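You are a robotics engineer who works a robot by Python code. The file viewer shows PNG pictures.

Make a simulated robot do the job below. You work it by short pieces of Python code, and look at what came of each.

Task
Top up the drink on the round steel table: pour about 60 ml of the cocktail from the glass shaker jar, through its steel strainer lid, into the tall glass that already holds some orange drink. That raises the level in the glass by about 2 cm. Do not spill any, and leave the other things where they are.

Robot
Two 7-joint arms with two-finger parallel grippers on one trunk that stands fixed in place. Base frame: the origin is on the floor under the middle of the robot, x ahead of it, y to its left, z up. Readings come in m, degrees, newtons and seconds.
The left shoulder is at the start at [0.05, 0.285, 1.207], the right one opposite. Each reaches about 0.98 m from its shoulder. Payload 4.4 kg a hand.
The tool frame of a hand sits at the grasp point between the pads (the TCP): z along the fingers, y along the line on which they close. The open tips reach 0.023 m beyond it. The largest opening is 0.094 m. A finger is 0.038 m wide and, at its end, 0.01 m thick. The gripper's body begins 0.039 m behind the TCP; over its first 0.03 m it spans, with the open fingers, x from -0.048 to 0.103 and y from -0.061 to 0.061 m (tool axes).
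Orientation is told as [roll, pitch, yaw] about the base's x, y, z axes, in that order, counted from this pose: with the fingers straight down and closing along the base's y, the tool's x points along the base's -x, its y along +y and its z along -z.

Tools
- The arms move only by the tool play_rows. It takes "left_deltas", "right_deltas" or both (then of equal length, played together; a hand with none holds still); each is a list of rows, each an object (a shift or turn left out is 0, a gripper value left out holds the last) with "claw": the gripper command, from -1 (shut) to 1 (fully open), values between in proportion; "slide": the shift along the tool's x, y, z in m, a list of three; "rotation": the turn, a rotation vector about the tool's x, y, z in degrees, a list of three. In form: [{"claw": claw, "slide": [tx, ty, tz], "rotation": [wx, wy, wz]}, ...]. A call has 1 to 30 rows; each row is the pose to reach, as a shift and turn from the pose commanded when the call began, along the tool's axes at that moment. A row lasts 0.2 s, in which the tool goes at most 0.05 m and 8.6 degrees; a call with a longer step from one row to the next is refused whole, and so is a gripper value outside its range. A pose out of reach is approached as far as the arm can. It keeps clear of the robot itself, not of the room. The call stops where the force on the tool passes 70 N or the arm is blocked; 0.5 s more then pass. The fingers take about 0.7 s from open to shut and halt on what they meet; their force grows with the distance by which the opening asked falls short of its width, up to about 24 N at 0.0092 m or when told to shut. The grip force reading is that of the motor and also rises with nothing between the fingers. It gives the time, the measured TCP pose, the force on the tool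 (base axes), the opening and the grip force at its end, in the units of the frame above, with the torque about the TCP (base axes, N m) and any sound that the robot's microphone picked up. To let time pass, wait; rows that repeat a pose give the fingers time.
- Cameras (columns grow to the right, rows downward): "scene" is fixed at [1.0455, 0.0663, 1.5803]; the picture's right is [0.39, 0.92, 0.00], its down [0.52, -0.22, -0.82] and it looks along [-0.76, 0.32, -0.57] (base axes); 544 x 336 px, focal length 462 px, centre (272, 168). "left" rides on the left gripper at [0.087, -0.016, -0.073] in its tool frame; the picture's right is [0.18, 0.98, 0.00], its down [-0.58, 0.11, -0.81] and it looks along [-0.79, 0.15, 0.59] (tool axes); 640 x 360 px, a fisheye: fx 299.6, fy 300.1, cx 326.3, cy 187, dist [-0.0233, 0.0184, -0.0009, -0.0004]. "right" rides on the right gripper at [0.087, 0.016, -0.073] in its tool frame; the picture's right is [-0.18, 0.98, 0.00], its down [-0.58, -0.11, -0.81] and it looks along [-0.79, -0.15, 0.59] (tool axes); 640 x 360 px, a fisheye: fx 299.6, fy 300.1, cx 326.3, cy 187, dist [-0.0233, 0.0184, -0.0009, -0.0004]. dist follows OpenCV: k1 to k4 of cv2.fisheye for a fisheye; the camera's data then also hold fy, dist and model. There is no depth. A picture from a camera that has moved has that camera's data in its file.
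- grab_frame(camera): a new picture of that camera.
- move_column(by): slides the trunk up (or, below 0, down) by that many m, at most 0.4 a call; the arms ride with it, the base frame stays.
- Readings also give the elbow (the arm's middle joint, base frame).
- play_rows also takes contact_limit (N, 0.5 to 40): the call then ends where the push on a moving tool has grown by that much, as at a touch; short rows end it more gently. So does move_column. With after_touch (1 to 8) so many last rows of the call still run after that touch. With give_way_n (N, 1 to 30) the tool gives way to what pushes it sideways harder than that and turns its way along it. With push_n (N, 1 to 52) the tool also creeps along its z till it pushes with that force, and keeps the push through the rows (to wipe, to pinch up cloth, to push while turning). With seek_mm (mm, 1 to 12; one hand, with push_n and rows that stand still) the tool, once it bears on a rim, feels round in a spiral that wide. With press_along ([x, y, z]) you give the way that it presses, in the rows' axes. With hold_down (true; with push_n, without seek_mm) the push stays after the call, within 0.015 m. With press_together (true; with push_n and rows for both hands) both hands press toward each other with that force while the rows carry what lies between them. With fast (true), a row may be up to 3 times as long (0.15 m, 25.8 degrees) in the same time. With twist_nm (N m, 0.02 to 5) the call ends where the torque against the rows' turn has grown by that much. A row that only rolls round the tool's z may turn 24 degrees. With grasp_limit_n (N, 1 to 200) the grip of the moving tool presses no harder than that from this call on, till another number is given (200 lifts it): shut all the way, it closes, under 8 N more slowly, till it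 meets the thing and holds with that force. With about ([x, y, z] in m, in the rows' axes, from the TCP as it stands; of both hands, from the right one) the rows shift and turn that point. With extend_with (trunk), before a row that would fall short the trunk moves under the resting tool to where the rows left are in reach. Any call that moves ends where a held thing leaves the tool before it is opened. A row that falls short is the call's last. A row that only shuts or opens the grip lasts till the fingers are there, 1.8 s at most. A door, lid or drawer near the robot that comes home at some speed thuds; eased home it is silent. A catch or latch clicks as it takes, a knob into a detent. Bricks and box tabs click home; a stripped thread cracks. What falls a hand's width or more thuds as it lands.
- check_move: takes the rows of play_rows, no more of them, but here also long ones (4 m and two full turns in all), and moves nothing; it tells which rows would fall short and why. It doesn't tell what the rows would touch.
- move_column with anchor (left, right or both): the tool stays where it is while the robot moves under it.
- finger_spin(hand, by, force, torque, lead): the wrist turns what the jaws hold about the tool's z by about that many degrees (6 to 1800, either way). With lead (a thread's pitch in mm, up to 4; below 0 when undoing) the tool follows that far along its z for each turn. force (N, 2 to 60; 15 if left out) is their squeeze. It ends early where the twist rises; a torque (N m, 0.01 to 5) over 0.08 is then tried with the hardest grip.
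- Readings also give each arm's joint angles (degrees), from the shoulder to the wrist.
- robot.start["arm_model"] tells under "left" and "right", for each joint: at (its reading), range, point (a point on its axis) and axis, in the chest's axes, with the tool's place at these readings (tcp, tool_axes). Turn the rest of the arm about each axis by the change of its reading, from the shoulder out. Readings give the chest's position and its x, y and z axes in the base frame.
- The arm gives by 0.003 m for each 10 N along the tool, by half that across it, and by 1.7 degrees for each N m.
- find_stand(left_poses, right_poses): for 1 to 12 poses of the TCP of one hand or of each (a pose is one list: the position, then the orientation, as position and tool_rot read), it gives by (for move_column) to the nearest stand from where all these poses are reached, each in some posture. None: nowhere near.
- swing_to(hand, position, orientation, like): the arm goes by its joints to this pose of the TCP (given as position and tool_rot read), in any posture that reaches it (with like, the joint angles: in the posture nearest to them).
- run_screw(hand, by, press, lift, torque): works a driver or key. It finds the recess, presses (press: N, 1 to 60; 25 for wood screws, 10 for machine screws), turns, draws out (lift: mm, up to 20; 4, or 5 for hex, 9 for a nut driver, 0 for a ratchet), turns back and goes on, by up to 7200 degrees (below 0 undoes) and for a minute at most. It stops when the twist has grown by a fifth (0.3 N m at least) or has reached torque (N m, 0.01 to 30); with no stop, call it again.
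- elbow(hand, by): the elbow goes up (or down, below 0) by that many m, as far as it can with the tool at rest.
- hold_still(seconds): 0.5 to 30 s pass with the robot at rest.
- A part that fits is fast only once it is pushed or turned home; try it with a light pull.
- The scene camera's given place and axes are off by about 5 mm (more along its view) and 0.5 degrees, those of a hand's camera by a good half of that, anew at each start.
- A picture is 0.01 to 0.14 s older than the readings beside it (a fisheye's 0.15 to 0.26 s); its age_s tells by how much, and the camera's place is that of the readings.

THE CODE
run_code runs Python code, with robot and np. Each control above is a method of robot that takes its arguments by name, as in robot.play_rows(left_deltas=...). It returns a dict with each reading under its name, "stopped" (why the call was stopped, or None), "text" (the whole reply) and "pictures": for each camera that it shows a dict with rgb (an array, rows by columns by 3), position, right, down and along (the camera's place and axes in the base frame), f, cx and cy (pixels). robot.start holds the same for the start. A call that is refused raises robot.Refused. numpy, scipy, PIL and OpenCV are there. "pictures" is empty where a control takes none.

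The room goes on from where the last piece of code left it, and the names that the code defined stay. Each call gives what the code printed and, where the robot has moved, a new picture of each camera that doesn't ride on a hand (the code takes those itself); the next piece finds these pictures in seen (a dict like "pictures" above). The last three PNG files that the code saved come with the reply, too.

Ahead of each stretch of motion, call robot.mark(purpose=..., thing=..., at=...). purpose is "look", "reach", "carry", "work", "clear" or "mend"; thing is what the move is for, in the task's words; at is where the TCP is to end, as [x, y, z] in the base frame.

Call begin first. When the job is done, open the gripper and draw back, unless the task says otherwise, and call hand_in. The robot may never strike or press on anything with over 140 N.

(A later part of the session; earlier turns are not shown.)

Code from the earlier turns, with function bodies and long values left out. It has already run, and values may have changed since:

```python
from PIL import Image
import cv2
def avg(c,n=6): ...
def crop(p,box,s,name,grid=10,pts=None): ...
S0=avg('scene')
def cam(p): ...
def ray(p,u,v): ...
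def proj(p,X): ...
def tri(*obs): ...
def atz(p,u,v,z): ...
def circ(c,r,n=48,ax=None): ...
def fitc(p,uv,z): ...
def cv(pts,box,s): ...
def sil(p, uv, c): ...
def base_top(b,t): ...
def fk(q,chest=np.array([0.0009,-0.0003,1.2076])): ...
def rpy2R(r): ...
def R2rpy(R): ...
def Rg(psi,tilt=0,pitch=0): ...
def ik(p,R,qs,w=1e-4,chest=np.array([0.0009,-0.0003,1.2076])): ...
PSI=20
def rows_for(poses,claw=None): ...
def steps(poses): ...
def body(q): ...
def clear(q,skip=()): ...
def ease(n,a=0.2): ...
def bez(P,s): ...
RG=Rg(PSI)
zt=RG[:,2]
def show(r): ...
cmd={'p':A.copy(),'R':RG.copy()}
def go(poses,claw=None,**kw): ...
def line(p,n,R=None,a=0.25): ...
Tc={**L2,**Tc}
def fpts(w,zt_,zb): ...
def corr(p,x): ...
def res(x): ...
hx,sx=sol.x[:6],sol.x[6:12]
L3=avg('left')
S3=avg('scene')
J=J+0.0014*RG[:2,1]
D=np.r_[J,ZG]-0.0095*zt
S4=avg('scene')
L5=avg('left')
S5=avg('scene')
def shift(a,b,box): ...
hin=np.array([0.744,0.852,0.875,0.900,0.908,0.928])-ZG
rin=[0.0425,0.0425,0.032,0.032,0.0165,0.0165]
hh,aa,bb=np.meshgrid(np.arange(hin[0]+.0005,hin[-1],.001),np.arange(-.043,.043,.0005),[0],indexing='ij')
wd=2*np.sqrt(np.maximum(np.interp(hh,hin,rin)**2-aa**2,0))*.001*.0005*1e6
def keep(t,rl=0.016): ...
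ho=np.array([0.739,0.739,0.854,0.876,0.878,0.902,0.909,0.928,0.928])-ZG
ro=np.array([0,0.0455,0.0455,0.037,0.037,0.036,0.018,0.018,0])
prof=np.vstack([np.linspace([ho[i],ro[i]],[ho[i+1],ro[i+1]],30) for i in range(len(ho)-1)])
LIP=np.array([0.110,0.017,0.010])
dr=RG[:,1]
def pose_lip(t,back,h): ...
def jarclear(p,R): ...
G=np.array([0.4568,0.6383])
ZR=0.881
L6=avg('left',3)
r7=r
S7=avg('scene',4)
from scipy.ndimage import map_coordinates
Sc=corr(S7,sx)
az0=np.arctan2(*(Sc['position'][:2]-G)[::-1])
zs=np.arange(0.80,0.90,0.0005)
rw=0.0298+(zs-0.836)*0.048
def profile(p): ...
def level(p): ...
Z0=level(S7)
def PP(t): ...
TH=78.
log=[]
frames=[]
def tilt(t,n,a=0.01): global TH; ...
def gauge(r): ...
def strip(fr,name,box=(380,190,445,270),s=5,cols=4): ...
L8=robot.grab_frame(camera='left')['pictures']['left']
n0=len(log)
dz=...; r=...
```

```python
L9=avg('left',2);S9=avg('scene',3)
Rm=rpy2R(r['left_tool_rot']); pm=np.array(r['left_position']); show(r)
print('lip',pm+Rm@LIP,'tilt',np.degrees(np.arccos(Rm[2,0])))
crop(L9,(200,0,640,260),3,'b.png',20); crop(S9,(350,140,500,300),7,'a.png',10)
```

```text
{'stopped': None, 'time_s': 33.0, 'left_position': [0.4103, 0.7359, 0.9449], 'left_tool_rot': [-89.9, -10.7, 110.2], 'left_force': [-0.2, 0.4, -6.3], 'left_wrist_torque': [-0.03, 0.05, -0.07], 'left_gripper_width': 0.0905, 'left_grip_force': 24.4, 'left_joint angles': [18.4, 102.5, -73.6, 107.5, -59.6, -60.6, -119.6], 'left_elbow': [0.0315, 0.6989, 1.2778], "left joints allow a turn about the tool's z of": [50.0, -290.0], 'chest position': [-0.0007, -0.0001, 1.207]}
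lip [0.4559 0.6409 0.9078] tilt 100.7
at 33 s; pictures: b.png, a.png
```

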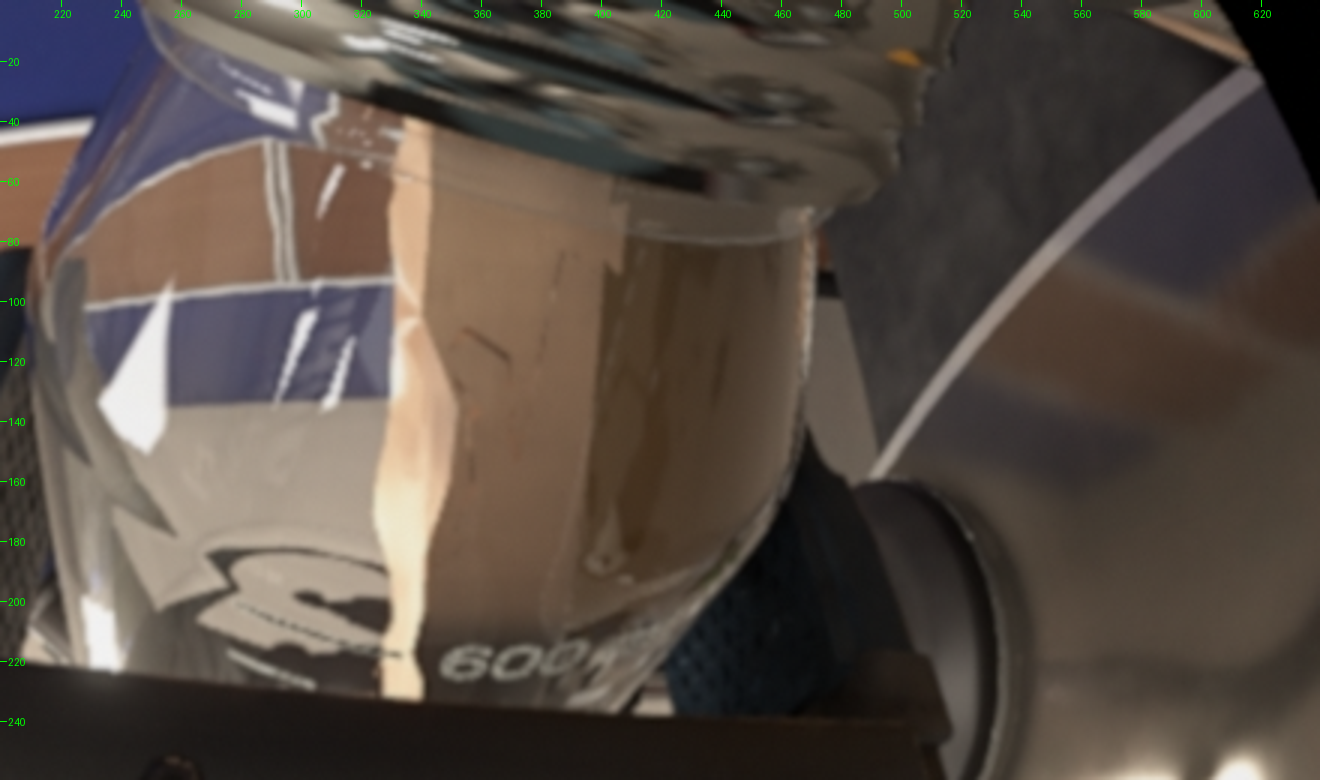

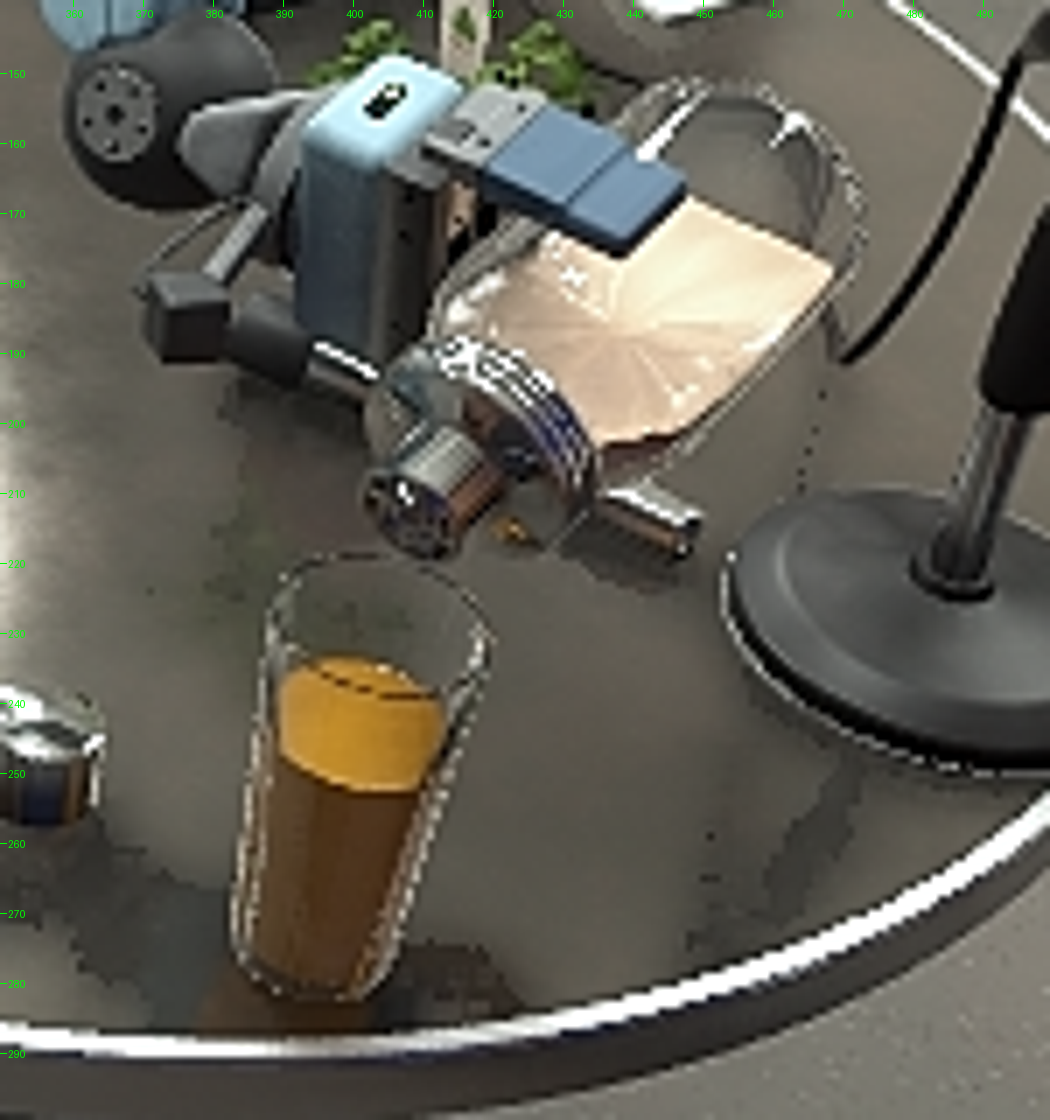

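```python
Tcc=corr(Tc,hx)
def wallhit(u,v):
    d=ray(Tcc,u,v);ts=np.arange(0.02,0.2,0.0002);X=Tcc['position']+ts[:,None]*d
    ins=np.hypot(X[:,1],X[:,2]-0.010)<np.interp(X[:,0],hin,rin); return X[np.argmax(ins)]
for u,v in [(407,75),(400,100),(397,140),(392,180),(343,60),(345,180)]:
    X=wallhit(u,v); print(X,(pm+Rm@X)[2])
print('spout centre z',(pm+Rm@[0.11,0,0.01])[2])
def head(t,V):
    t=np.radians(t); z=(hh*np.cos(t)-aa*np.sin(t)).ravel();o=np.argsort(z);c=np.cumsum(wd.ravel()[o]); return z[o][np.searchsorted(c,V)]-hin[-1]*np.cos(t)
for t in (95,100.7,105,110,115,120,130): print(t,[round(head(t,V)*1000,1) for V in (200,170,140)])
```

```text
[ 0.0582  0.0035 -0.0218] 0.9306709079498271
[ 0.0531  0.0035 -0.0234] 0.9315854911989787
[ 0.0454  0.0052 -0.0269] 0.9314479157237665
[ 0.0367  0.0067 -0.0307] 0.9315688891641984
[ 0.058  -0.0091 -0.0207] 0.9431072354451374
[ 0.0357 -0.004  -0.0314] 0.9422241934265603
spout centre z 0.9244595224877215
95 [np.float64(-7.3), np.float64(-9.8), np.float64(-12.4)]
100.7 [np.float64(2.7), np.float64(0.2), np.float64(-2.4)]
105 [np.float64(10.0), np.float64(7.3), np.float64(4.6)]
110 [np.float64(17.9), np.float64(14.9), np.float64(11.7)]
115 [np.float64(25.3), np.float64(21.8), np.float64(18.2)]
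120 [np.float64(32.0), np.float64(28.2), np.float64(24.2)]
130 [np.float64(43.7), np.float64(39.4), np.float64(34.7)]
at 33 s; pictures: none, as the robot has not moved
```

```python
def rimclear(p,R):
    C_=(circ(np.r_[G,ZR],0.0335,180)-p)@R; c=np.c_[C_[:,0],np.hypot(C_[:,1],C_[:,2]-0.010)]
    d=np.linalg.norm(c[:,None]-prof[None],axis=2).min(1)
    ins=(c[:,0]<0.110)&(c[:,1]<np.interp(c[:,0],ho[1:-1],ro[1:-1])); return (d*np.where(ins,-1,1)).min()
def jet(t,back,h,yy=0):
    p,R=pose_lip(t,back,h); X=p+R@[0.11,yy,0.01]; v=np.sqrt(2*9.81*(head(t,210)+0.016))*R[:,0]; dz=X[2]-ZR
    T=(v[2]+np.sqrt(v[2]**2+2*9.81*max(dz,0)))/9.81; return round(((X+v*T)[:2]-G)@dr[:2]*1000)
q=np.array(r['left_joint angles'])
for t in (101,105,110,115,120,130,140):
    o=[]
    for back in (0.008,0.012,0.016,0.020):
        h=next(h for h in np.arange(-0.005,0.04,0.001) if rimclear(*pose_lip(t,back,h))>=0.007); o.append((back,round(float(h),3),jet(t,back,h)))
    q,e=ik(*pose_lip(t,0.016,o[2][1]),q); print(t,o,clear(q,('jar','micL')),q.round(0))
```

```text
101 [(0.008, 0.02, 41), (0.012, 0.015, 34), (0.016, 0.009, 25), (0.02, 0.006, 18)] ('glass', np.float64(0.04)) [  17.  101.  -75.  104.  -62.  -61. -117.]
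105 [(0.008, 0.017, 42), (0.012, 0.012, 34), (0.016, 0.007, 25), (0.02, 0.005, 19)] ('glass', np.float64(0.038)) [  16.  101.  -73.  105.  -61.  -62. -122.]
110 [(0.008, 0.014, 40), (0.012, 0.009, 31), (0.016, 0.005, 23), (0.02, 0.004, 18)] ('glass', np.float64(0.037)) [  16.  102.  -72.  106.  -60.  -61. -127.]
115 [(0.008, 0.011, 36), (0.012, 0.007, 27), (0.016, 0.003, 19), (0.02, 0.003, 15)] ('glass', np.float64(0.035)) [  15.  103.  -71.  107.  -60.  -61. -133.]
120 [(0.008, 0.008, 30), (0.012, 0.004, 22), (0.016, 0.001, 14), (0.02, 0.002, 11)] ('glass', np.float64(0.034)) [  15.  103.  -71.  108.  -59.  -61. -139.]
130 [(0.008, 0.003, 20), (0.012, 0.0, 13), (0.016, -0.002, 7), (0.02, 0.0, 5)] ('glass', np.float64(0.031)) [  15.  104.  -69.  111.  -57.  -61. -151.]
140 [(0.008, -0.002, 12), (0.012, -0.003, 7), (0.016, -0.004, 3), (0.02, -0.003, -1)] ('bottle', np.float64(0.019)) [  14.  105.  -67.  113.  -55.  -61. -164.]
at 33 s; pictures: none, as the robot has not moved
```

```python
import time
t0=time.time();g=robot.grab_frame(camera='scene');print(g['text'],g['taken'],time.time()-t0,{k:v for k,v in g['pictures']['scene'].items() if k!='rgb'})
BK=0.018
tt=np.arange(70,141,5.);hm=np.array([next(h for h in np.arange(0.002,0.05,0.0005) if rimclear(*pose_lip(t,BK,h))>=0.0075) for t in tt]);print(hm)
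def PP(t): return pose_lip(t,BK,np.interp(t,tt,hm))
h0=np.interp(TH,[95,105],[0.028,0.025]);h1=np.interp(102,tt,hm)
tr=[pose_lip(*bez([(TH,0.004,h0),(TH,0.017,h0-0.004),(102,BK,h1)],s)) for s in ease(5,0.3)]
print([round(rimclear(*p),4) for p in tr])
```

```text
taken  0.5701634883880615 {'position': array([1.0455, 0.0663, 1.5803]), 'right': array([0.3934, 0.9194, 0.    ]), 'down': array([ 0.523 , -0.2238, -0.8224]), 'along': array([-0.7561,  0.3235, -0.5689]), 'f': 461.6, 'cx': 272.0, 'cy': 168.0, 'age_s': 0.032}
[0.034  0.031  0.0265 0.018  0.013  0.0095 0.007  0.005  0.0035 0.0025 0.002  0.002  0.002  0.002  0.002 ]
[np.float64(0.0118), np.float64(0.011), np.float64(0.0111), np.float64(0.009), np.float64(0.0078)]
at 33 s; pictures: none, as the robot has not moved
```

```python
n0=len(log)
robot.mark(purpose='work',thing='pour cocktail from the shaker jar into the tall glass',at=PP(110)[0].tolist())
r=go(tr);TH=102.;dz=gauge(r)
def rate():
    a,b=log[-2],log[-1]; return (b[2]-a[2])/max(b[0]-a[0],0.3)
def back_up():
    n=int(np.ceil((TH-86)/8.0)); ts=list(np.linspace(TH,86,n+1)[1:])+[81,78.5,78]
    return go([PP(t) for t in ts])
done=False
for it in range(60):
    v=rate()
    if r['stopped'] is not None: break
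    if dz+max(v,0)*1.0>=20.0: done=True;break
    if dz<0.4:
        if TH>=124: break
        r=tilt(TH+1.5,3)
    elif v<1.8 and TH<128: r=tilt(TH+0.8,2)
    else: r=tilt(TH+0.1,1)
    dz=gauge(r)
if dz>=0.4:
    r=back_up();TH=78.;dz=gauge(r)
for l in log[n0:]: print(l)
fr=frames[n0:]; idx=np.unique(np.linspace(0,len(fr)-1,12).round().astype(int)); print(idx)
strip([fr[i] for i in idx],'a.png')
```

```text
(34.2, 102.0, np.float64(0.02), -7.1, None, None)
(35.3, 103.5, np.float64(1.74), -6.1, None, None)
(36.3, 104.3, np.float64(6.21), -5.7, None, None)
(37.1, 104.39999999999999, np.float64(7.23), -6.5, None, None)
(38.1, 105.19999999999999, np.float64(11.68), -5.9, None, None)
(39.1, 105.29999999999998, np.float64(13.82), -6.1, None, None)
(39.9, 105.39999999999998, np.float64(16.95), -5.6, None, None)
(41.8, 78.0, np.float64(18.0), -6.0, None, None)
[0 1 2 3 4 5 6 7]
at 42 s; pictures: scene, a.png
```

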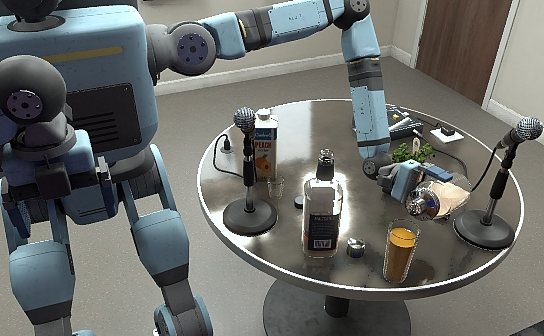

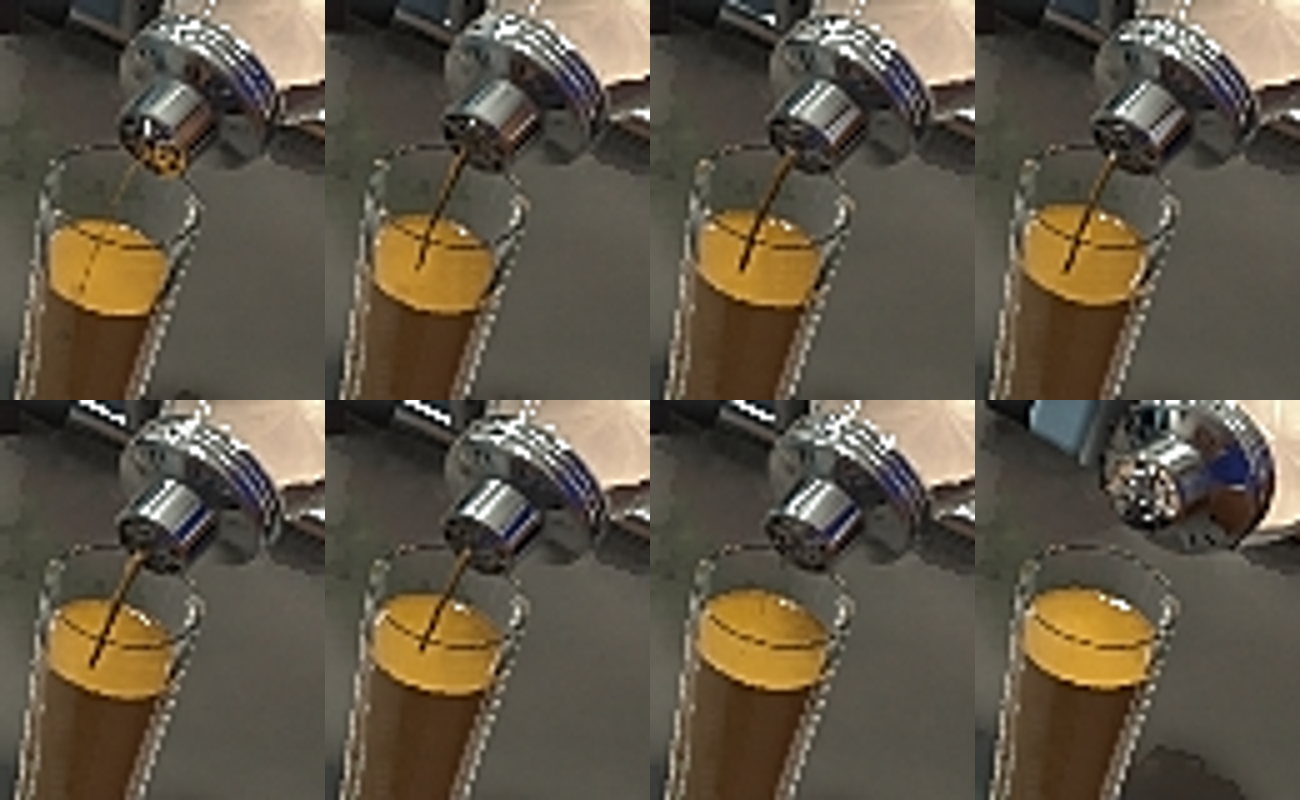

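```python
r=robot.hold_still(seconds=2); print(r['left_mean force'])
S10=avg('scene',6); print((level(S10)-Z0)*1000)
L10=avg('left',2)
crop(S10,(370,190,450,295),9,'a.png',5); crop(L10,(440,0,640,160),5,'b.png',10)
def surf(p,z):
    im=cv2.resize(p['rgb'][220:260,380:425].astype(np.float32),None,fx=8,fy=8,interpolation=cv2.INTER_LINEAR)
    m=((im[:,:,0]>138)&(im[:,:,0]-im[:,:,2]>55)).astype(np.uint8)
    m=cv2.morphologyEx(m,cv2.MORPH_OPEN,np.ones((9,9)))
    c=cv2.convexHull(cv2.findNonZero(m))[:,0]
    return fitc(Sc,[((x+.5)/8-.5+380,(y+.5)/8-.5+220) for x,y in c],z)
print(surf(S7,Z0),surf(S10,level(S10)))
liq5=cv([(600,125),(560,140),(522,185),(520,260),(545,370),(600,485),(660,570),(700,577),(770,545),(793,450),(775,340),(730,240),(665,155)],(440,180),4)
for z in (0.834,0.836,0.838,0.84): print(z,fitc(corr(L5,hx),liq5,z))
```

```text
[-0.08, -0.12, -6.06]
17.06807160296897
(array([0.4569, 0.6386, 0.0293]), np.float64(0.004)) (array([0.457 , 0.639 , 0.0307]), np.float64(0.0028))
0.834 (array([0.4636, 0.6298, 0.0328]), np.float64(0.0027))
0.836 (array([0.4614, 0.6335, 0.0319]), np.float64(0.0027))
0.838 (array([0.4594, 0.6373, 0.031 ]), np.float64(0.0026))
0.84 (array([0.4573, 0.6411, 0.0301]), np.float64(0.0025))
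at 44 s; pictures: scene, a.png, b.png
```

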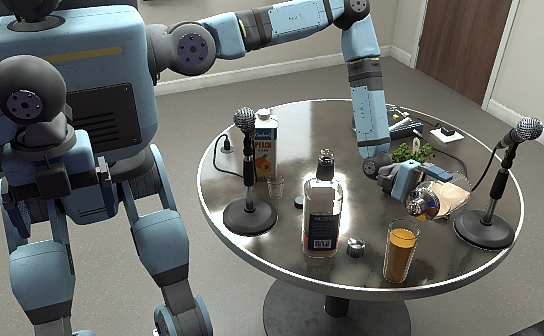

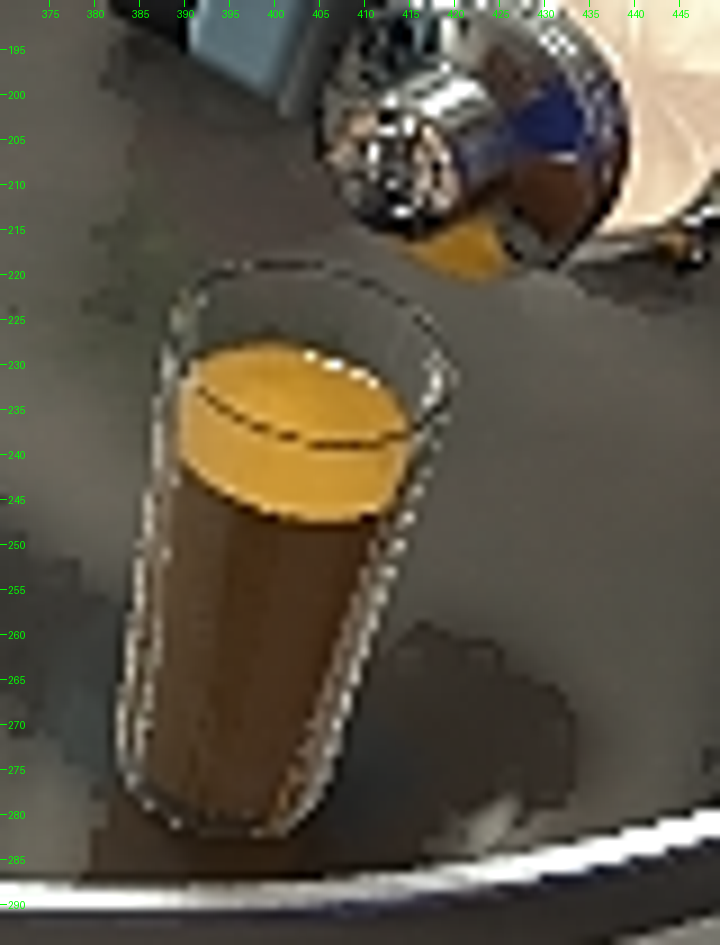

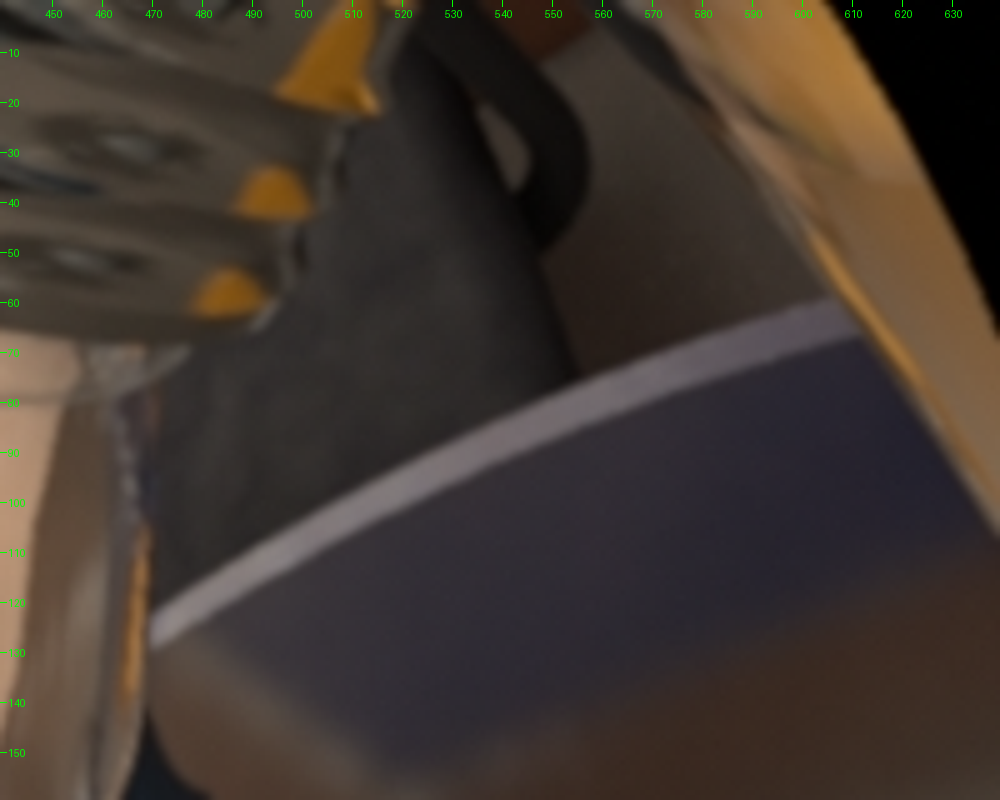

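```python
def stream(p):
    a=S10['rgb'][230:243,395:407,0].astype(float);b=p['rgb'][230:243,395:407,0].astype(float)
    d=a-b*np.median(a)/np.median(b); return float(d[d>25].sum())
sv=[round(stream(f)) for f in frames[-3:]]; print(sv)
assert sv[0]>250 and sv[2]<120
n0=len(log)
robot.mark(purpose='work',thing='pour cocktail from the shaker jar into the tall glass',at=PP(106)[0].tolist())
r=tilt(105.0,11,0.45);dz=gauge(r);extra=0
for it in range(12):
    st=stream(frames[-1])
    if r['stopped'] is not None or dz>=19.6: break
    if st>250:
        extra=int(np.clip(round((20.4-dz-1.9)/0.6),0,3)); break
    if TH>=110: break
    r=tilt(TH+0.5,1);dz=gauge(r)
ts=[TH+0.05*(i+1) for i in range(extra)]+list(np.linspace(TH,86,4)[1:])+[81,78.5,78]
r=go([PP(t) for t in ts]);TH=78.;dz=gauge(r)
for l,f in zip(log[n0:],frames[n0:]): print(l,round(stream(f)))
print(extra,[round((level(robot.grab_frame(camera='scene')['pictures']['scene'])-Z0)*1000,1) for i in range(8)])
strip(frames[n0:][-8:],'a.png')
```

```text
[1731, 28, 110]
(46.1, 105.0, np.float64(17.05), -5.9, None, None) 108
(46.5, 105.5, np.float64(17.15), -5.6, None, None) 889
(48.6, 78.0, np.float64(18.95), -5.7, None, None) 104
2 [np.float64(18.9), np.float64(18.9), np.float64(18.9), np.float64(18.9), np.float64(18.9), np.float64(18.9), np.float64(18.9), np.float64(18.9)]
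at 49 s; pictures: scene, a.png
```

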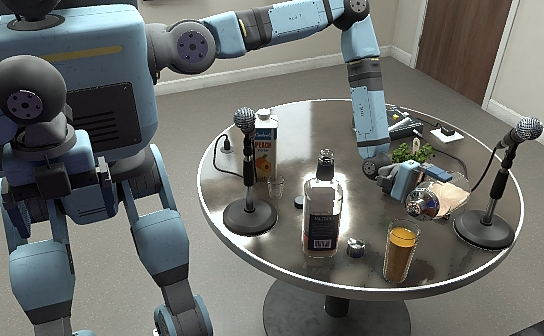

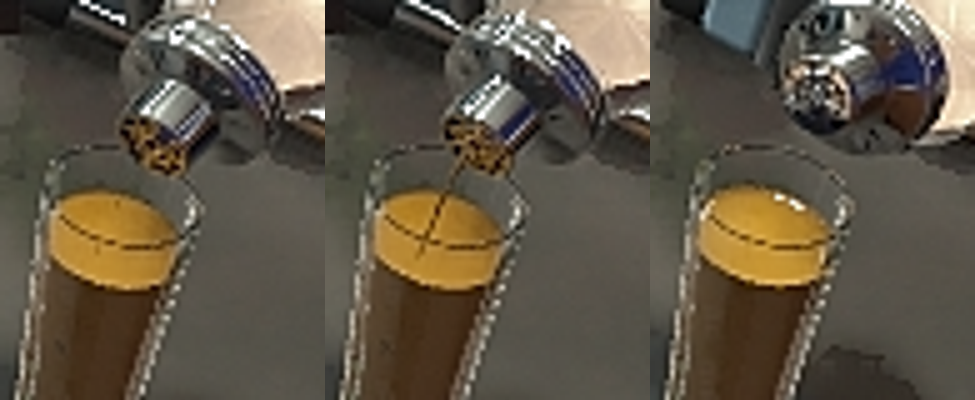

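```python
S11=avg('scene',8); z1=level(S11); print((z1-Z0)*1000)
def radial(p,z):
    out=[];rs=np.arange(0.018,0.042,0.0002)
    for a in np.arange(0,360,15):
        an=az0+np.radians(a);uv=proj(Sc,np.c_[G[0]+rs*np.cos(an),G[1]+rs*np.sin(an),np.full(len(rs),z)])
        f=map_coordinates(p['rgb'][:,:,0].astype(float),[uv[:,1],uv[:,0]],order=1)
        th=(np.median(f[:25])+np.median(f[-25:]))/2
        i=35+np.argmax(f[35:]<th); out.append(round(rs[i]*1000,1))
    return np.array(out)
print(radial(S7,Z0));print(radial(S11,z1))
crop(L6,(490,190,630,360),6,'a.png',10)
crop(S11,(380,210,425,260),18,'b.png',5,proj(Sc,circ(np.r_[G,z1],0.0307,36)))
print(sil(corr(L5,hx),cv([(320,310),(420,228),(520,140),(340,706),(500,672),(700,625)],(440,180),4),G))
```

```text
18.933529089434575
[29.2 30.  30.4 29.6 26.6 25.  26.  28.  29.  27.6 31.  30.2 31.  31.6 31.2 28.8 29.4 27.2 25.2 25.  26.  27.8 29.4 29.2]
[30.  30.8 31.  32.  31.6 29.2 29.4 25.  33.2 30.4 32.2 32.  31.  31.4 31.  30.6 30.4 30.2 28.4 27.8 31.4 30.2 30.2 30.2]
[(0.0301, 0.7921), (0.0315, 0.8143), (0.0327, 0.8341), (-0.027, 0.7716), (-0.0282, 0.8022), (-0.0304, 0.833)]
at 49 s; pictures: a.png, b.png
```

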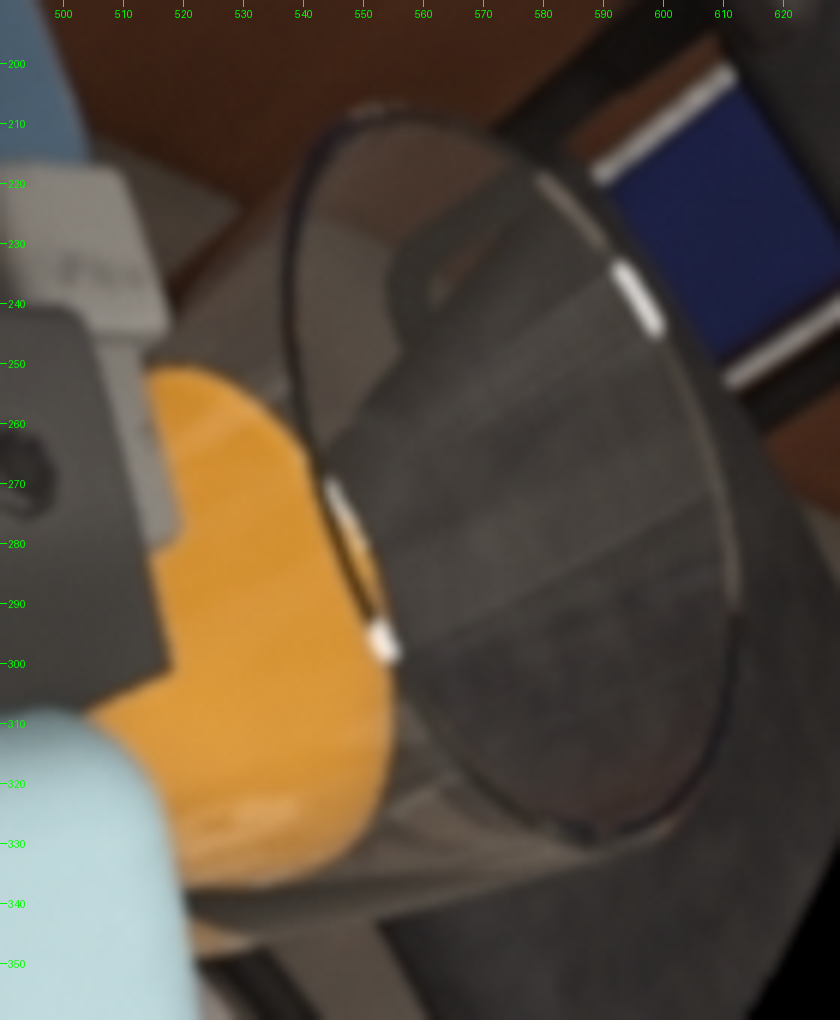

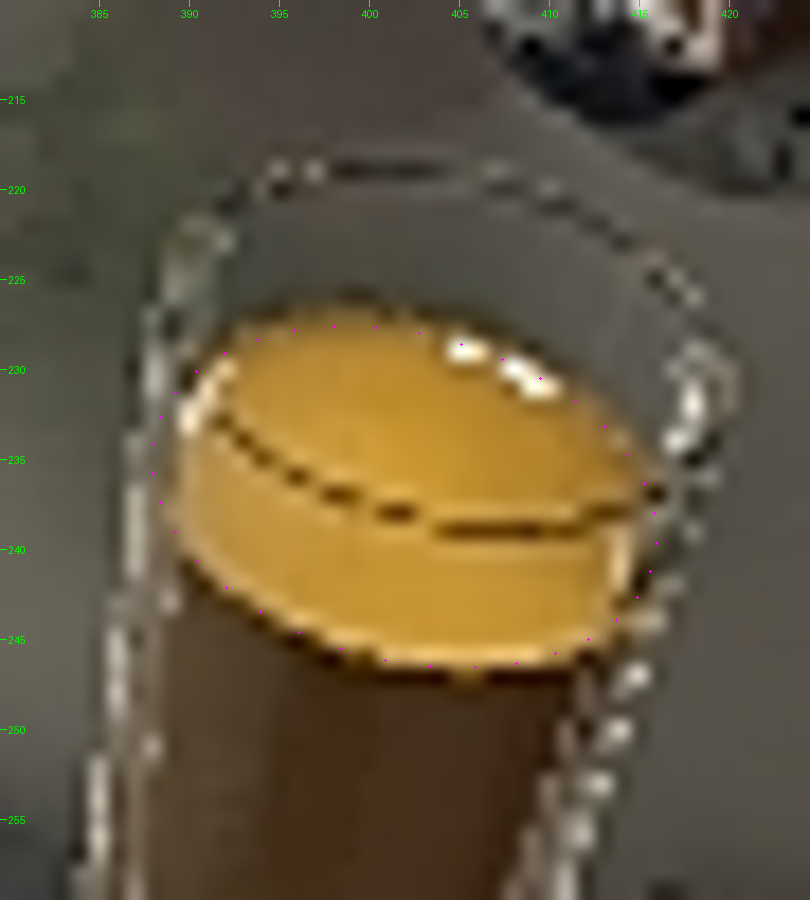

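```python
D2=D-0.002*zt
robot.mark(purpose='carry',thing='glass shaker jar',at=D2.tolist())
p0=cmd['p'].copy()
def sm(x): x=min(max(x,0),1); return x*x*(3-2*x)
N=27
poses=[(bez([p0,p0+[0.008,0.02,0.008],D2+[-0.003,0,0.09],D2+[0,0,0.05],D2+[0,0,0.004]],s),Rg(PSI,78*(1-sm((i+1)/20)))) for i,s in enumerate(ease(N,0.25))]
q=np.array(r['left_joint angles']);cl=[]
for p,R in poses:
    q,e=ik(p,R,q); cl.append((*jarclear(p,R),clear(q,('jar','micL'))[1]))
cl=np.array(cl);print(cl[::3],steps(poses))
assert cl[:,0].min()>0.006 and cl[:,1].min()>0.741 and cl[:,3].min()>0.015
r=go(poses); show(r)
assert r['stopped'] is None
r=go(line(D2-[0,0,0.002],5,a=0.01),contact_limit=4); show(r)
L12=avg('left',2);S12=avg('scene',3)
crop(L12,(130,0,640,360),2,'a.png',20);crop(S12,(340,160,500,300),6,'b.png',10)
```

```text
[[0.0077 0.842  0.074  0.043 ]
 [0.0201 0.835  0.07   0.041 ]
 [0.0415 0.824  0.065  0.038 ]
 [0.0504 0.813  0.068  0.036 ]
 [0.056  0.805  0.081  0.03  ]
 [0.0569 0.796  0.098  0.027 ]
 [0.0578 0.781  0.109  0.025 ]
 [0.058  0.759  0.111  0.024 ]
 [0.0581 0.746  0.111  0.024 ]] (np.float64(0.007857590951120885), np.float64(5.830500000000008))
{'stopped': None, 'time_s': 54.3, 'left_position': [0.4571, 0.7721, 0.8225], 'left_tool_rot': [88.3, 89.7, -71.6], 'left_force': [-0.5, -1.0, -6.4], 'left_wrist_torque': [-0.02, 0.07, 0.01], 'left_gripper_width': 0.0905, 'left_grip_force': 24.3, 'left_joint angles': [21.9, 84.2, -77.0, 84.9, -67.0, -57.9, -13.9], 'left_elbow': [0.0799, 0.6998, 1.1509], "left joints allow a turn about the tool's z of": [150.0, -180.0], 'chest position': [0.0007, -0.0005, 1.2093]}
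{'stopped': None, 'time_s': 55.5, 'left_position': [0.4569, 0.7716, 0.8184], 'left_tool_rot': [162.5, 90.0, 2.5], 'left_force': [-0.2, 0.1, -1.3], 'left_wrist_torque': [0.03, 0.16, 0.02], 'left_gripper_width': 0.0905, 'left_grip_force': 24.1, 'left_joint angles': [21.7, 83.5, -77.0, 84.3, -67.2, -58.0, -13.9], 'left_elbow': [0.0757, 0.6978, 1.1461], "left joints allow a turn about the tool's z of": [160.0, -180.0], 'chest position': [0.0003, -0.0011, 1.2094]}
at 56 s; pictures: scene, a.png, b.png
```

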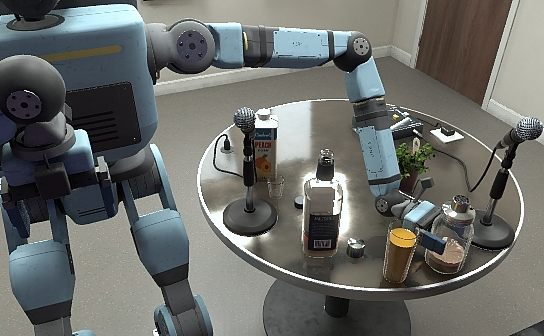

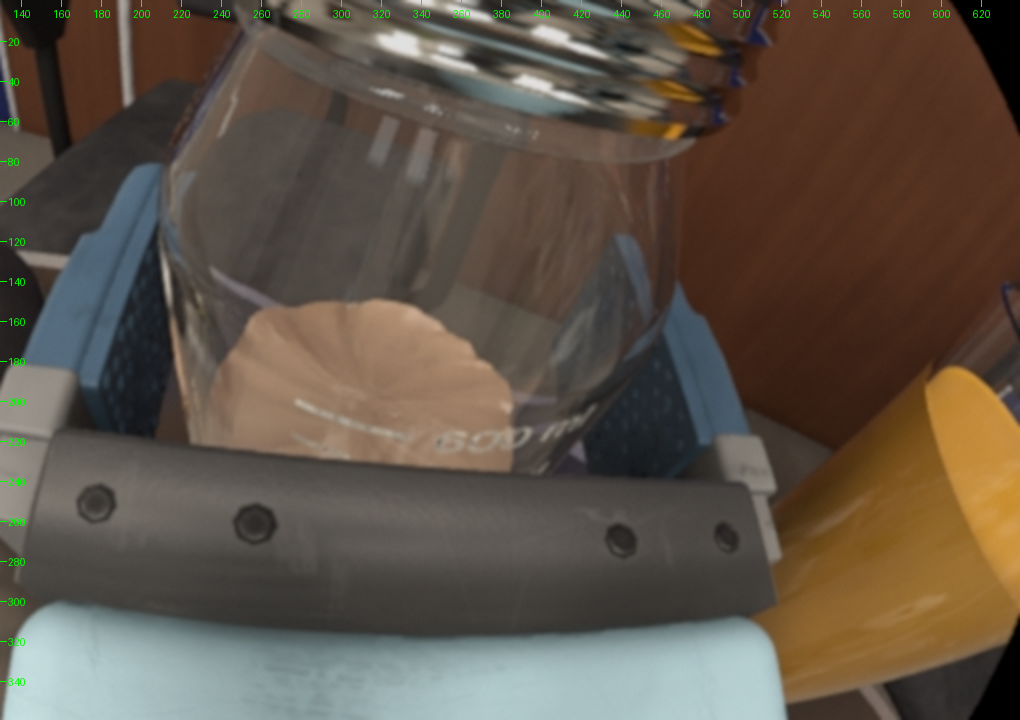

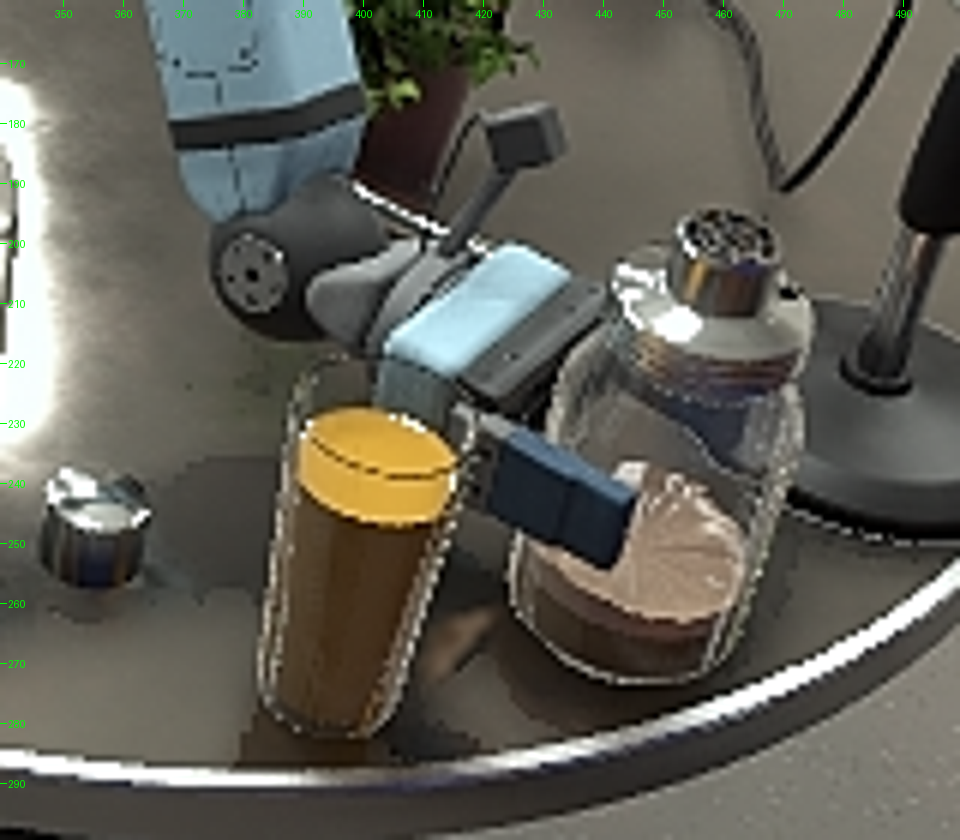

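```python
F=np.r_[J,1.03]-0.115*zt
robot.mark(purpose='clear',thing='glass shaker jar',at=F.tolist())
r=go([(cmd['p'],cmd['R'])],claw=1); show(r)
assert r['left_gripper_width']>0.0935
r=go(line(np.r_[J,0.8175]-0.06*zt,7,a=0.35)); show(r)
L13=avg('left',3); crop(L13,(180,0,480,250),4,'a.png',10)
```

```text
{'stopped': None, 'time_s': 57.1, 'left_position': [0.4584, 0.7721, 0.8175], 'left_tool_rot': [13.9, 90.0, -146.2], 'left_force': [0.6, 0.3, 0.7], 'left_mean force': [0.03, -0.05, -0.45], 'left_wrist_torque': [0.0, -0.01, 0.0], 'left_gripper_width': 0.0943, 'left_grip_force': 0.1, 'left_joint angles': [21.7, 83.4, -77.0, 84.1, -67.2, -57.9, -13.9], 'left_elbow': [0.0786, 0.7042, 1.1451], "left joints allow a turn about the tool's z of": [160.0, -180.0], 'chest position': [-0.0008, -0.0001, 1.2082]}
{'stopped': None, 'time_s': 58.7, 'left_position': [0.4104, 0.7544, 0.8187], 'left_tool_rot': [-15.7, 89.9, -175.7], 'left_force': [0.4, -0.6, -0.8], 'left_wrist_torque': [-0.01, -0.01, -0.03], 'left_gripper_width': 0.0943, 'left_grip_force': 0.0, 'left_joint angles': [17.8, 87.0, -79.1, 90.5, -66.4, -64.5, -14.2], 'left_elbow': [0.0667, 0.7048, 1.1683], "left joints allow a turn about the tool's z of": [150.0, -180.0], 'chest position': [-0.0008, -0.0001, 1.2083]}
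at 59 s; pictures: scene, a.png
```

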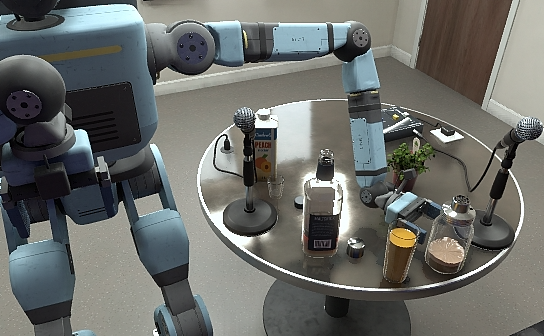

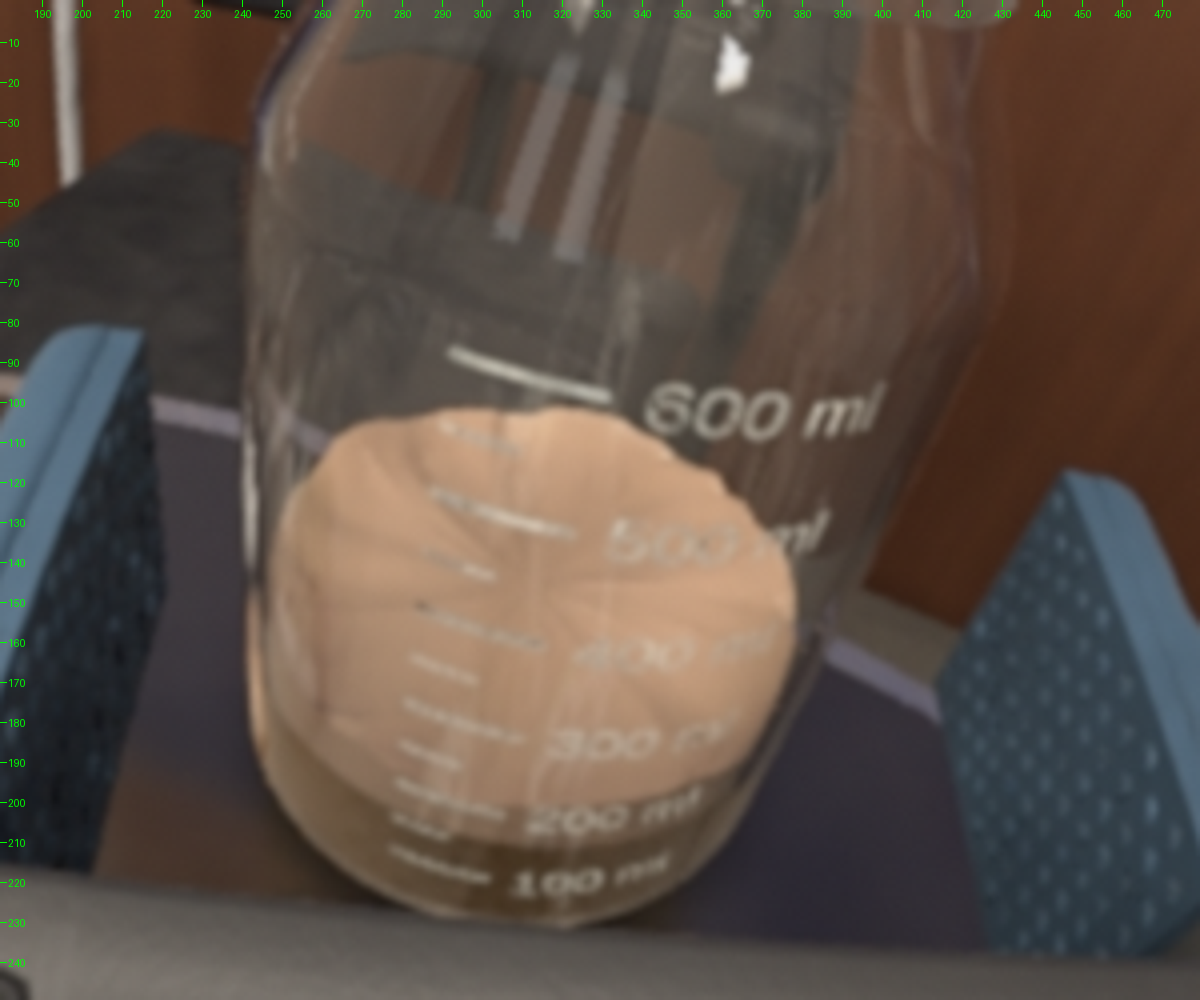

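```python
poses=[(bez([cmd['p'],np.r_[J,0.83]-0.11*zt,F],s),RG) for s in ease(10,0.3)]
q=np.array(r['left_joint angles']);cl=[]
for p,R in poses:
    q,e=ik(p,R,q); cl.append(clear(q,('micL',)))
print(cl); assert min(c[1] for c in cl)>0.01
r=go(poses); show(r)
S14=avg('scene',6); print((level(S14)-Z0)*1000)
crop(S14,(180,80,544,336),4,'a.png',0)
for n,b in [('jar',(450,192,473,213)),('glass',(380,268,408,286)),('bottle',(303,212,340,258)),('cap',(343,235,367,259)),('micR',(488,170,512,200)),('micL',(222,195,278,237)),('carton',(254,128,277,175))]: print(n,shift(S0,S14,b))
```

```text
[('jar', np.float64(0.015)), ('jar', np.float64(0.019)), ('jar', np.float64(0.027)), ('glass', np.float64(0.033)), ('glass', np.float64(0.035)), ('glass', np.float64(0.039)), ('jar', np.float64(0.053)), ('jar', np.float64(0.071)), ('bottle', np.float64(0.084)), ('bottle', np.float64(0.087))]
{'stopped': None, 'time_s': 61.2, 'left_position': [0.3588, 0.7369, 1.0314], 'left_tool_rot': [1.0, 89.8, -158.9], 'left_force': [0.2, 0.5, -0.1], 'left_wrist_torque': [-0.01, -0.01, -0.02], 'left_gripper_width': 0.0943, 'left_grip_force': 0.1, 'left_joint angles': [20.0, 116.8, -76.8, 117.3, -60.3, -60.8, -13.1], 'left_elbow': [-0.0052, 0.6691, 1.3723], "left joints allow a turn about the tool's z of": [200.0, -200.0], 'chest position': [-0.0008, -0.0, 1.2081]}
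18.14769853815712
jar (array([-0.6891,  0.2716]), 0.958)
glass (array([ 0.0424, -0.086 ]), 0.974)
bottle (array([-0.017 , -0.0719]), 0.992)
cap (array([-0.0758, -0.0799]), 0.959)
micR (array([-0.0387,  0.081 ]), 0.998)
micL (array([ 0.1046, -0.1177]), 0.991)
carton (array([-0.3717,  0.51  ]), 0.929)
at 61 s; pictures: scene, a.png
```

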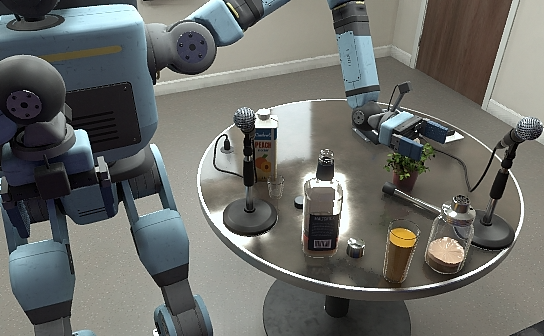

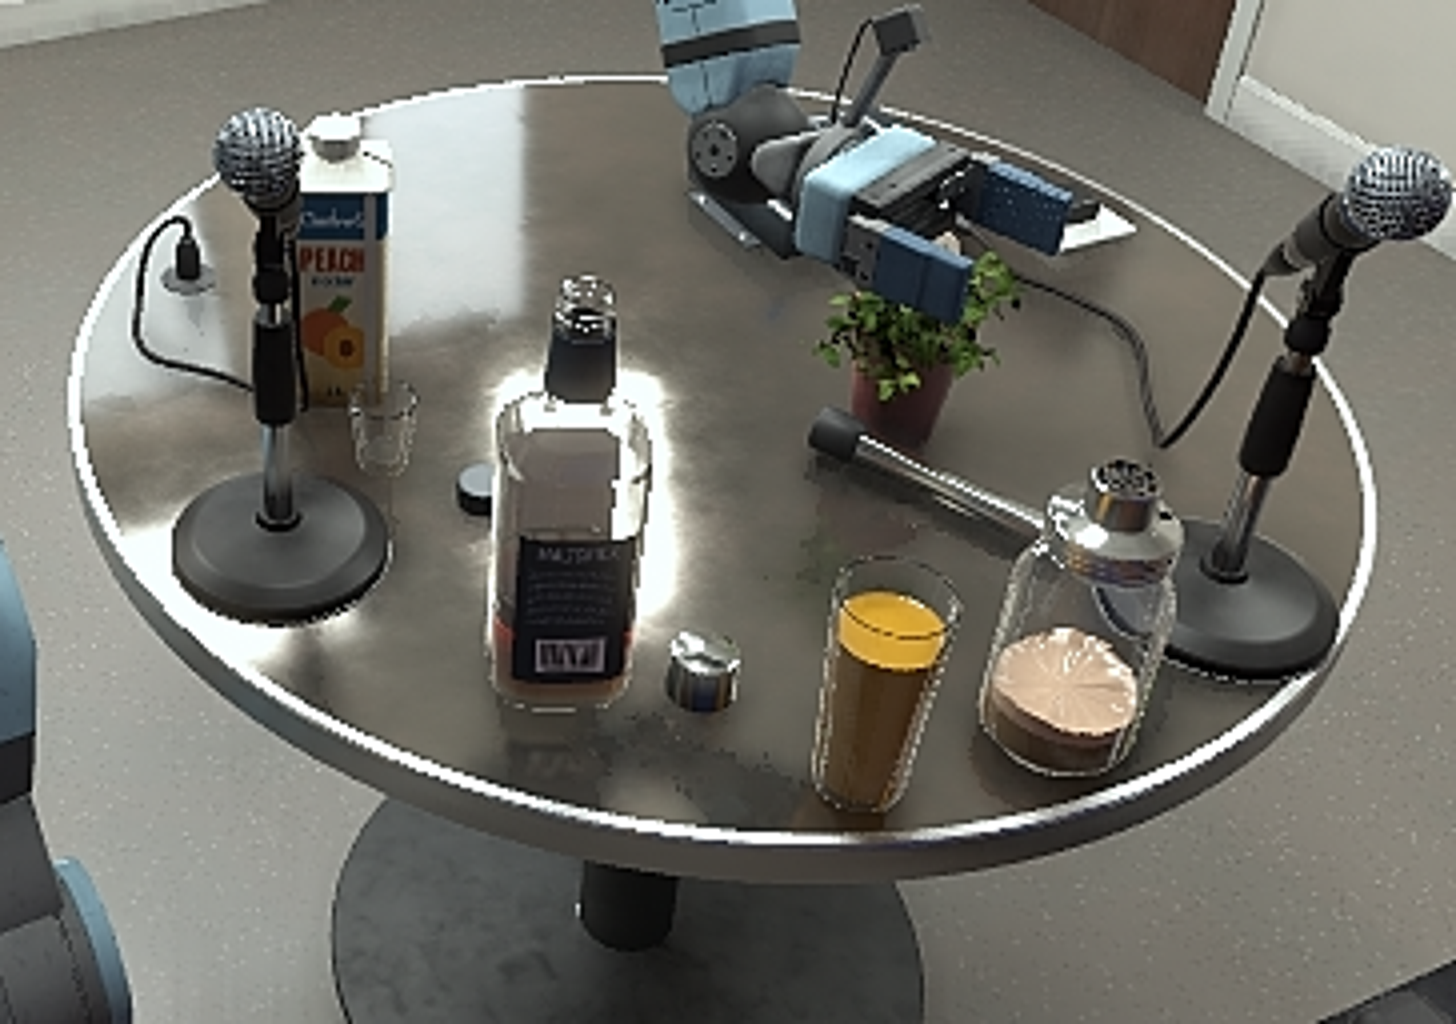

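```python
def unwrap(p,c,rad=0.0448):
    pc=corr(p,hx);a0=np.arctan2(*(pc['position'][:2]-c)[::-1])
    Z,A_=np.meshgrid(np.arange(0.86,0.735,-0.000125),a0+np.radians(np.arange(-40,40,0.16)),indexing='ij')
    uv=proj(pc,np.c_[c[0]+rad*np.cos(A_.ravel()),c[1]+rad*np.sin(A_.ravel()),Z.ravel()])
    return np.stack([map_coordinates(p['rgb'][:,:,k].astype(float),[uv[:,1],uv[:,0]],order=1).reshape(Z.shape) for k in range(3)],2)
J13=J+(np.array([0.4104,0.7544])-np.array([0.4147,0.7579]))+0.001*dr[:2]+0.0003*zt[:2]
Ua,Ub=unwrap(L3,J),unwrap(L13,J13)
Image.fromarray(np.clip((np.hstack([Ua,Ub])-40)*1.5,0,255).astype(np.uint8)).save('a.png')
from scipy.ndimage import gaussian_filter1d
from scipy.signal import find_peaks
for U in (Ua,Ub):
    for cols in ((30,110),(110,190)):
        f=-gaussian_filter1d(U[:,cols[0]:cols[1],0].mean(1),5,order=1); pk=find_peaks(f,height=0.25)[0]; print([round(860-i*.125,2) for i in pk if i>450])
print((level(S12)-Z0)*1000, radial(S14,level(S14)), radial(S0,Z0))
for L,nm in ((L5,'before'),(L12,'after')):
    pc=corr(L,hx);a0=np.arctan2(*(pc['position'][:2]-G)[::-1]);o=[]
    for a in a0+np.radians([-50,-35,-20,-5]):
        uv=proj(pc,np.c_[G[0]+(rw+.001)*np.cos(a),G[1]+(rw+.001)*np.sin(a),zs]); f=gaussian_filter1d(map_coordinates(L['rgb'][:,:,0].astype(float),[uv[:,1],uv[:,0]],order=1),1.5,order=1); o.append(zs[40+np.argmax(f[40:135])])
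    print(nm,np.array(o))
```

```text
[np.float64(788.88), np.float64(776.38), np.float64(743.12)]
[np.float64(798.5), np.float64(795.12), np.float64(789.88), np.float64(786.88), np.float64(781.38), np.float64(776.75), np.float64(772.88), np.float64(764.38), np.float64(755.62), np.float64(743.12)]
[np.float64(779.12), np.float64(769.25), np.float64(744.38)]
[np.float64(801.25), np.float64(792.75), np.float64(784.25), np.float64(775.75), np.float64(771.5), np.float64(767.38), np.float64(758.75), np.float64(746.0)]
18.065562625453445 [31.4 30.8 30.8 31.8 31.  29.  30.2 25.  32.6 32.2 32.2 32.4 31.  31.8 31.4 30.8 31.8 30.6 28.  27.8 30.6 30.4 31.2 30.8] [29.2 30.  30.4 29.8 27.  25.6 26.  28.6 31.2 29.  33.  30.6 31.  31.8 31.2 28.8 29.4 27.  25.  25.  26.  28.4 29.6 29.4]
before [0.8365 0.8375 0.838  0.8385]
after [0.854  0.8545 0.855  0.8555]
at 61 s; pictures: a.png
```

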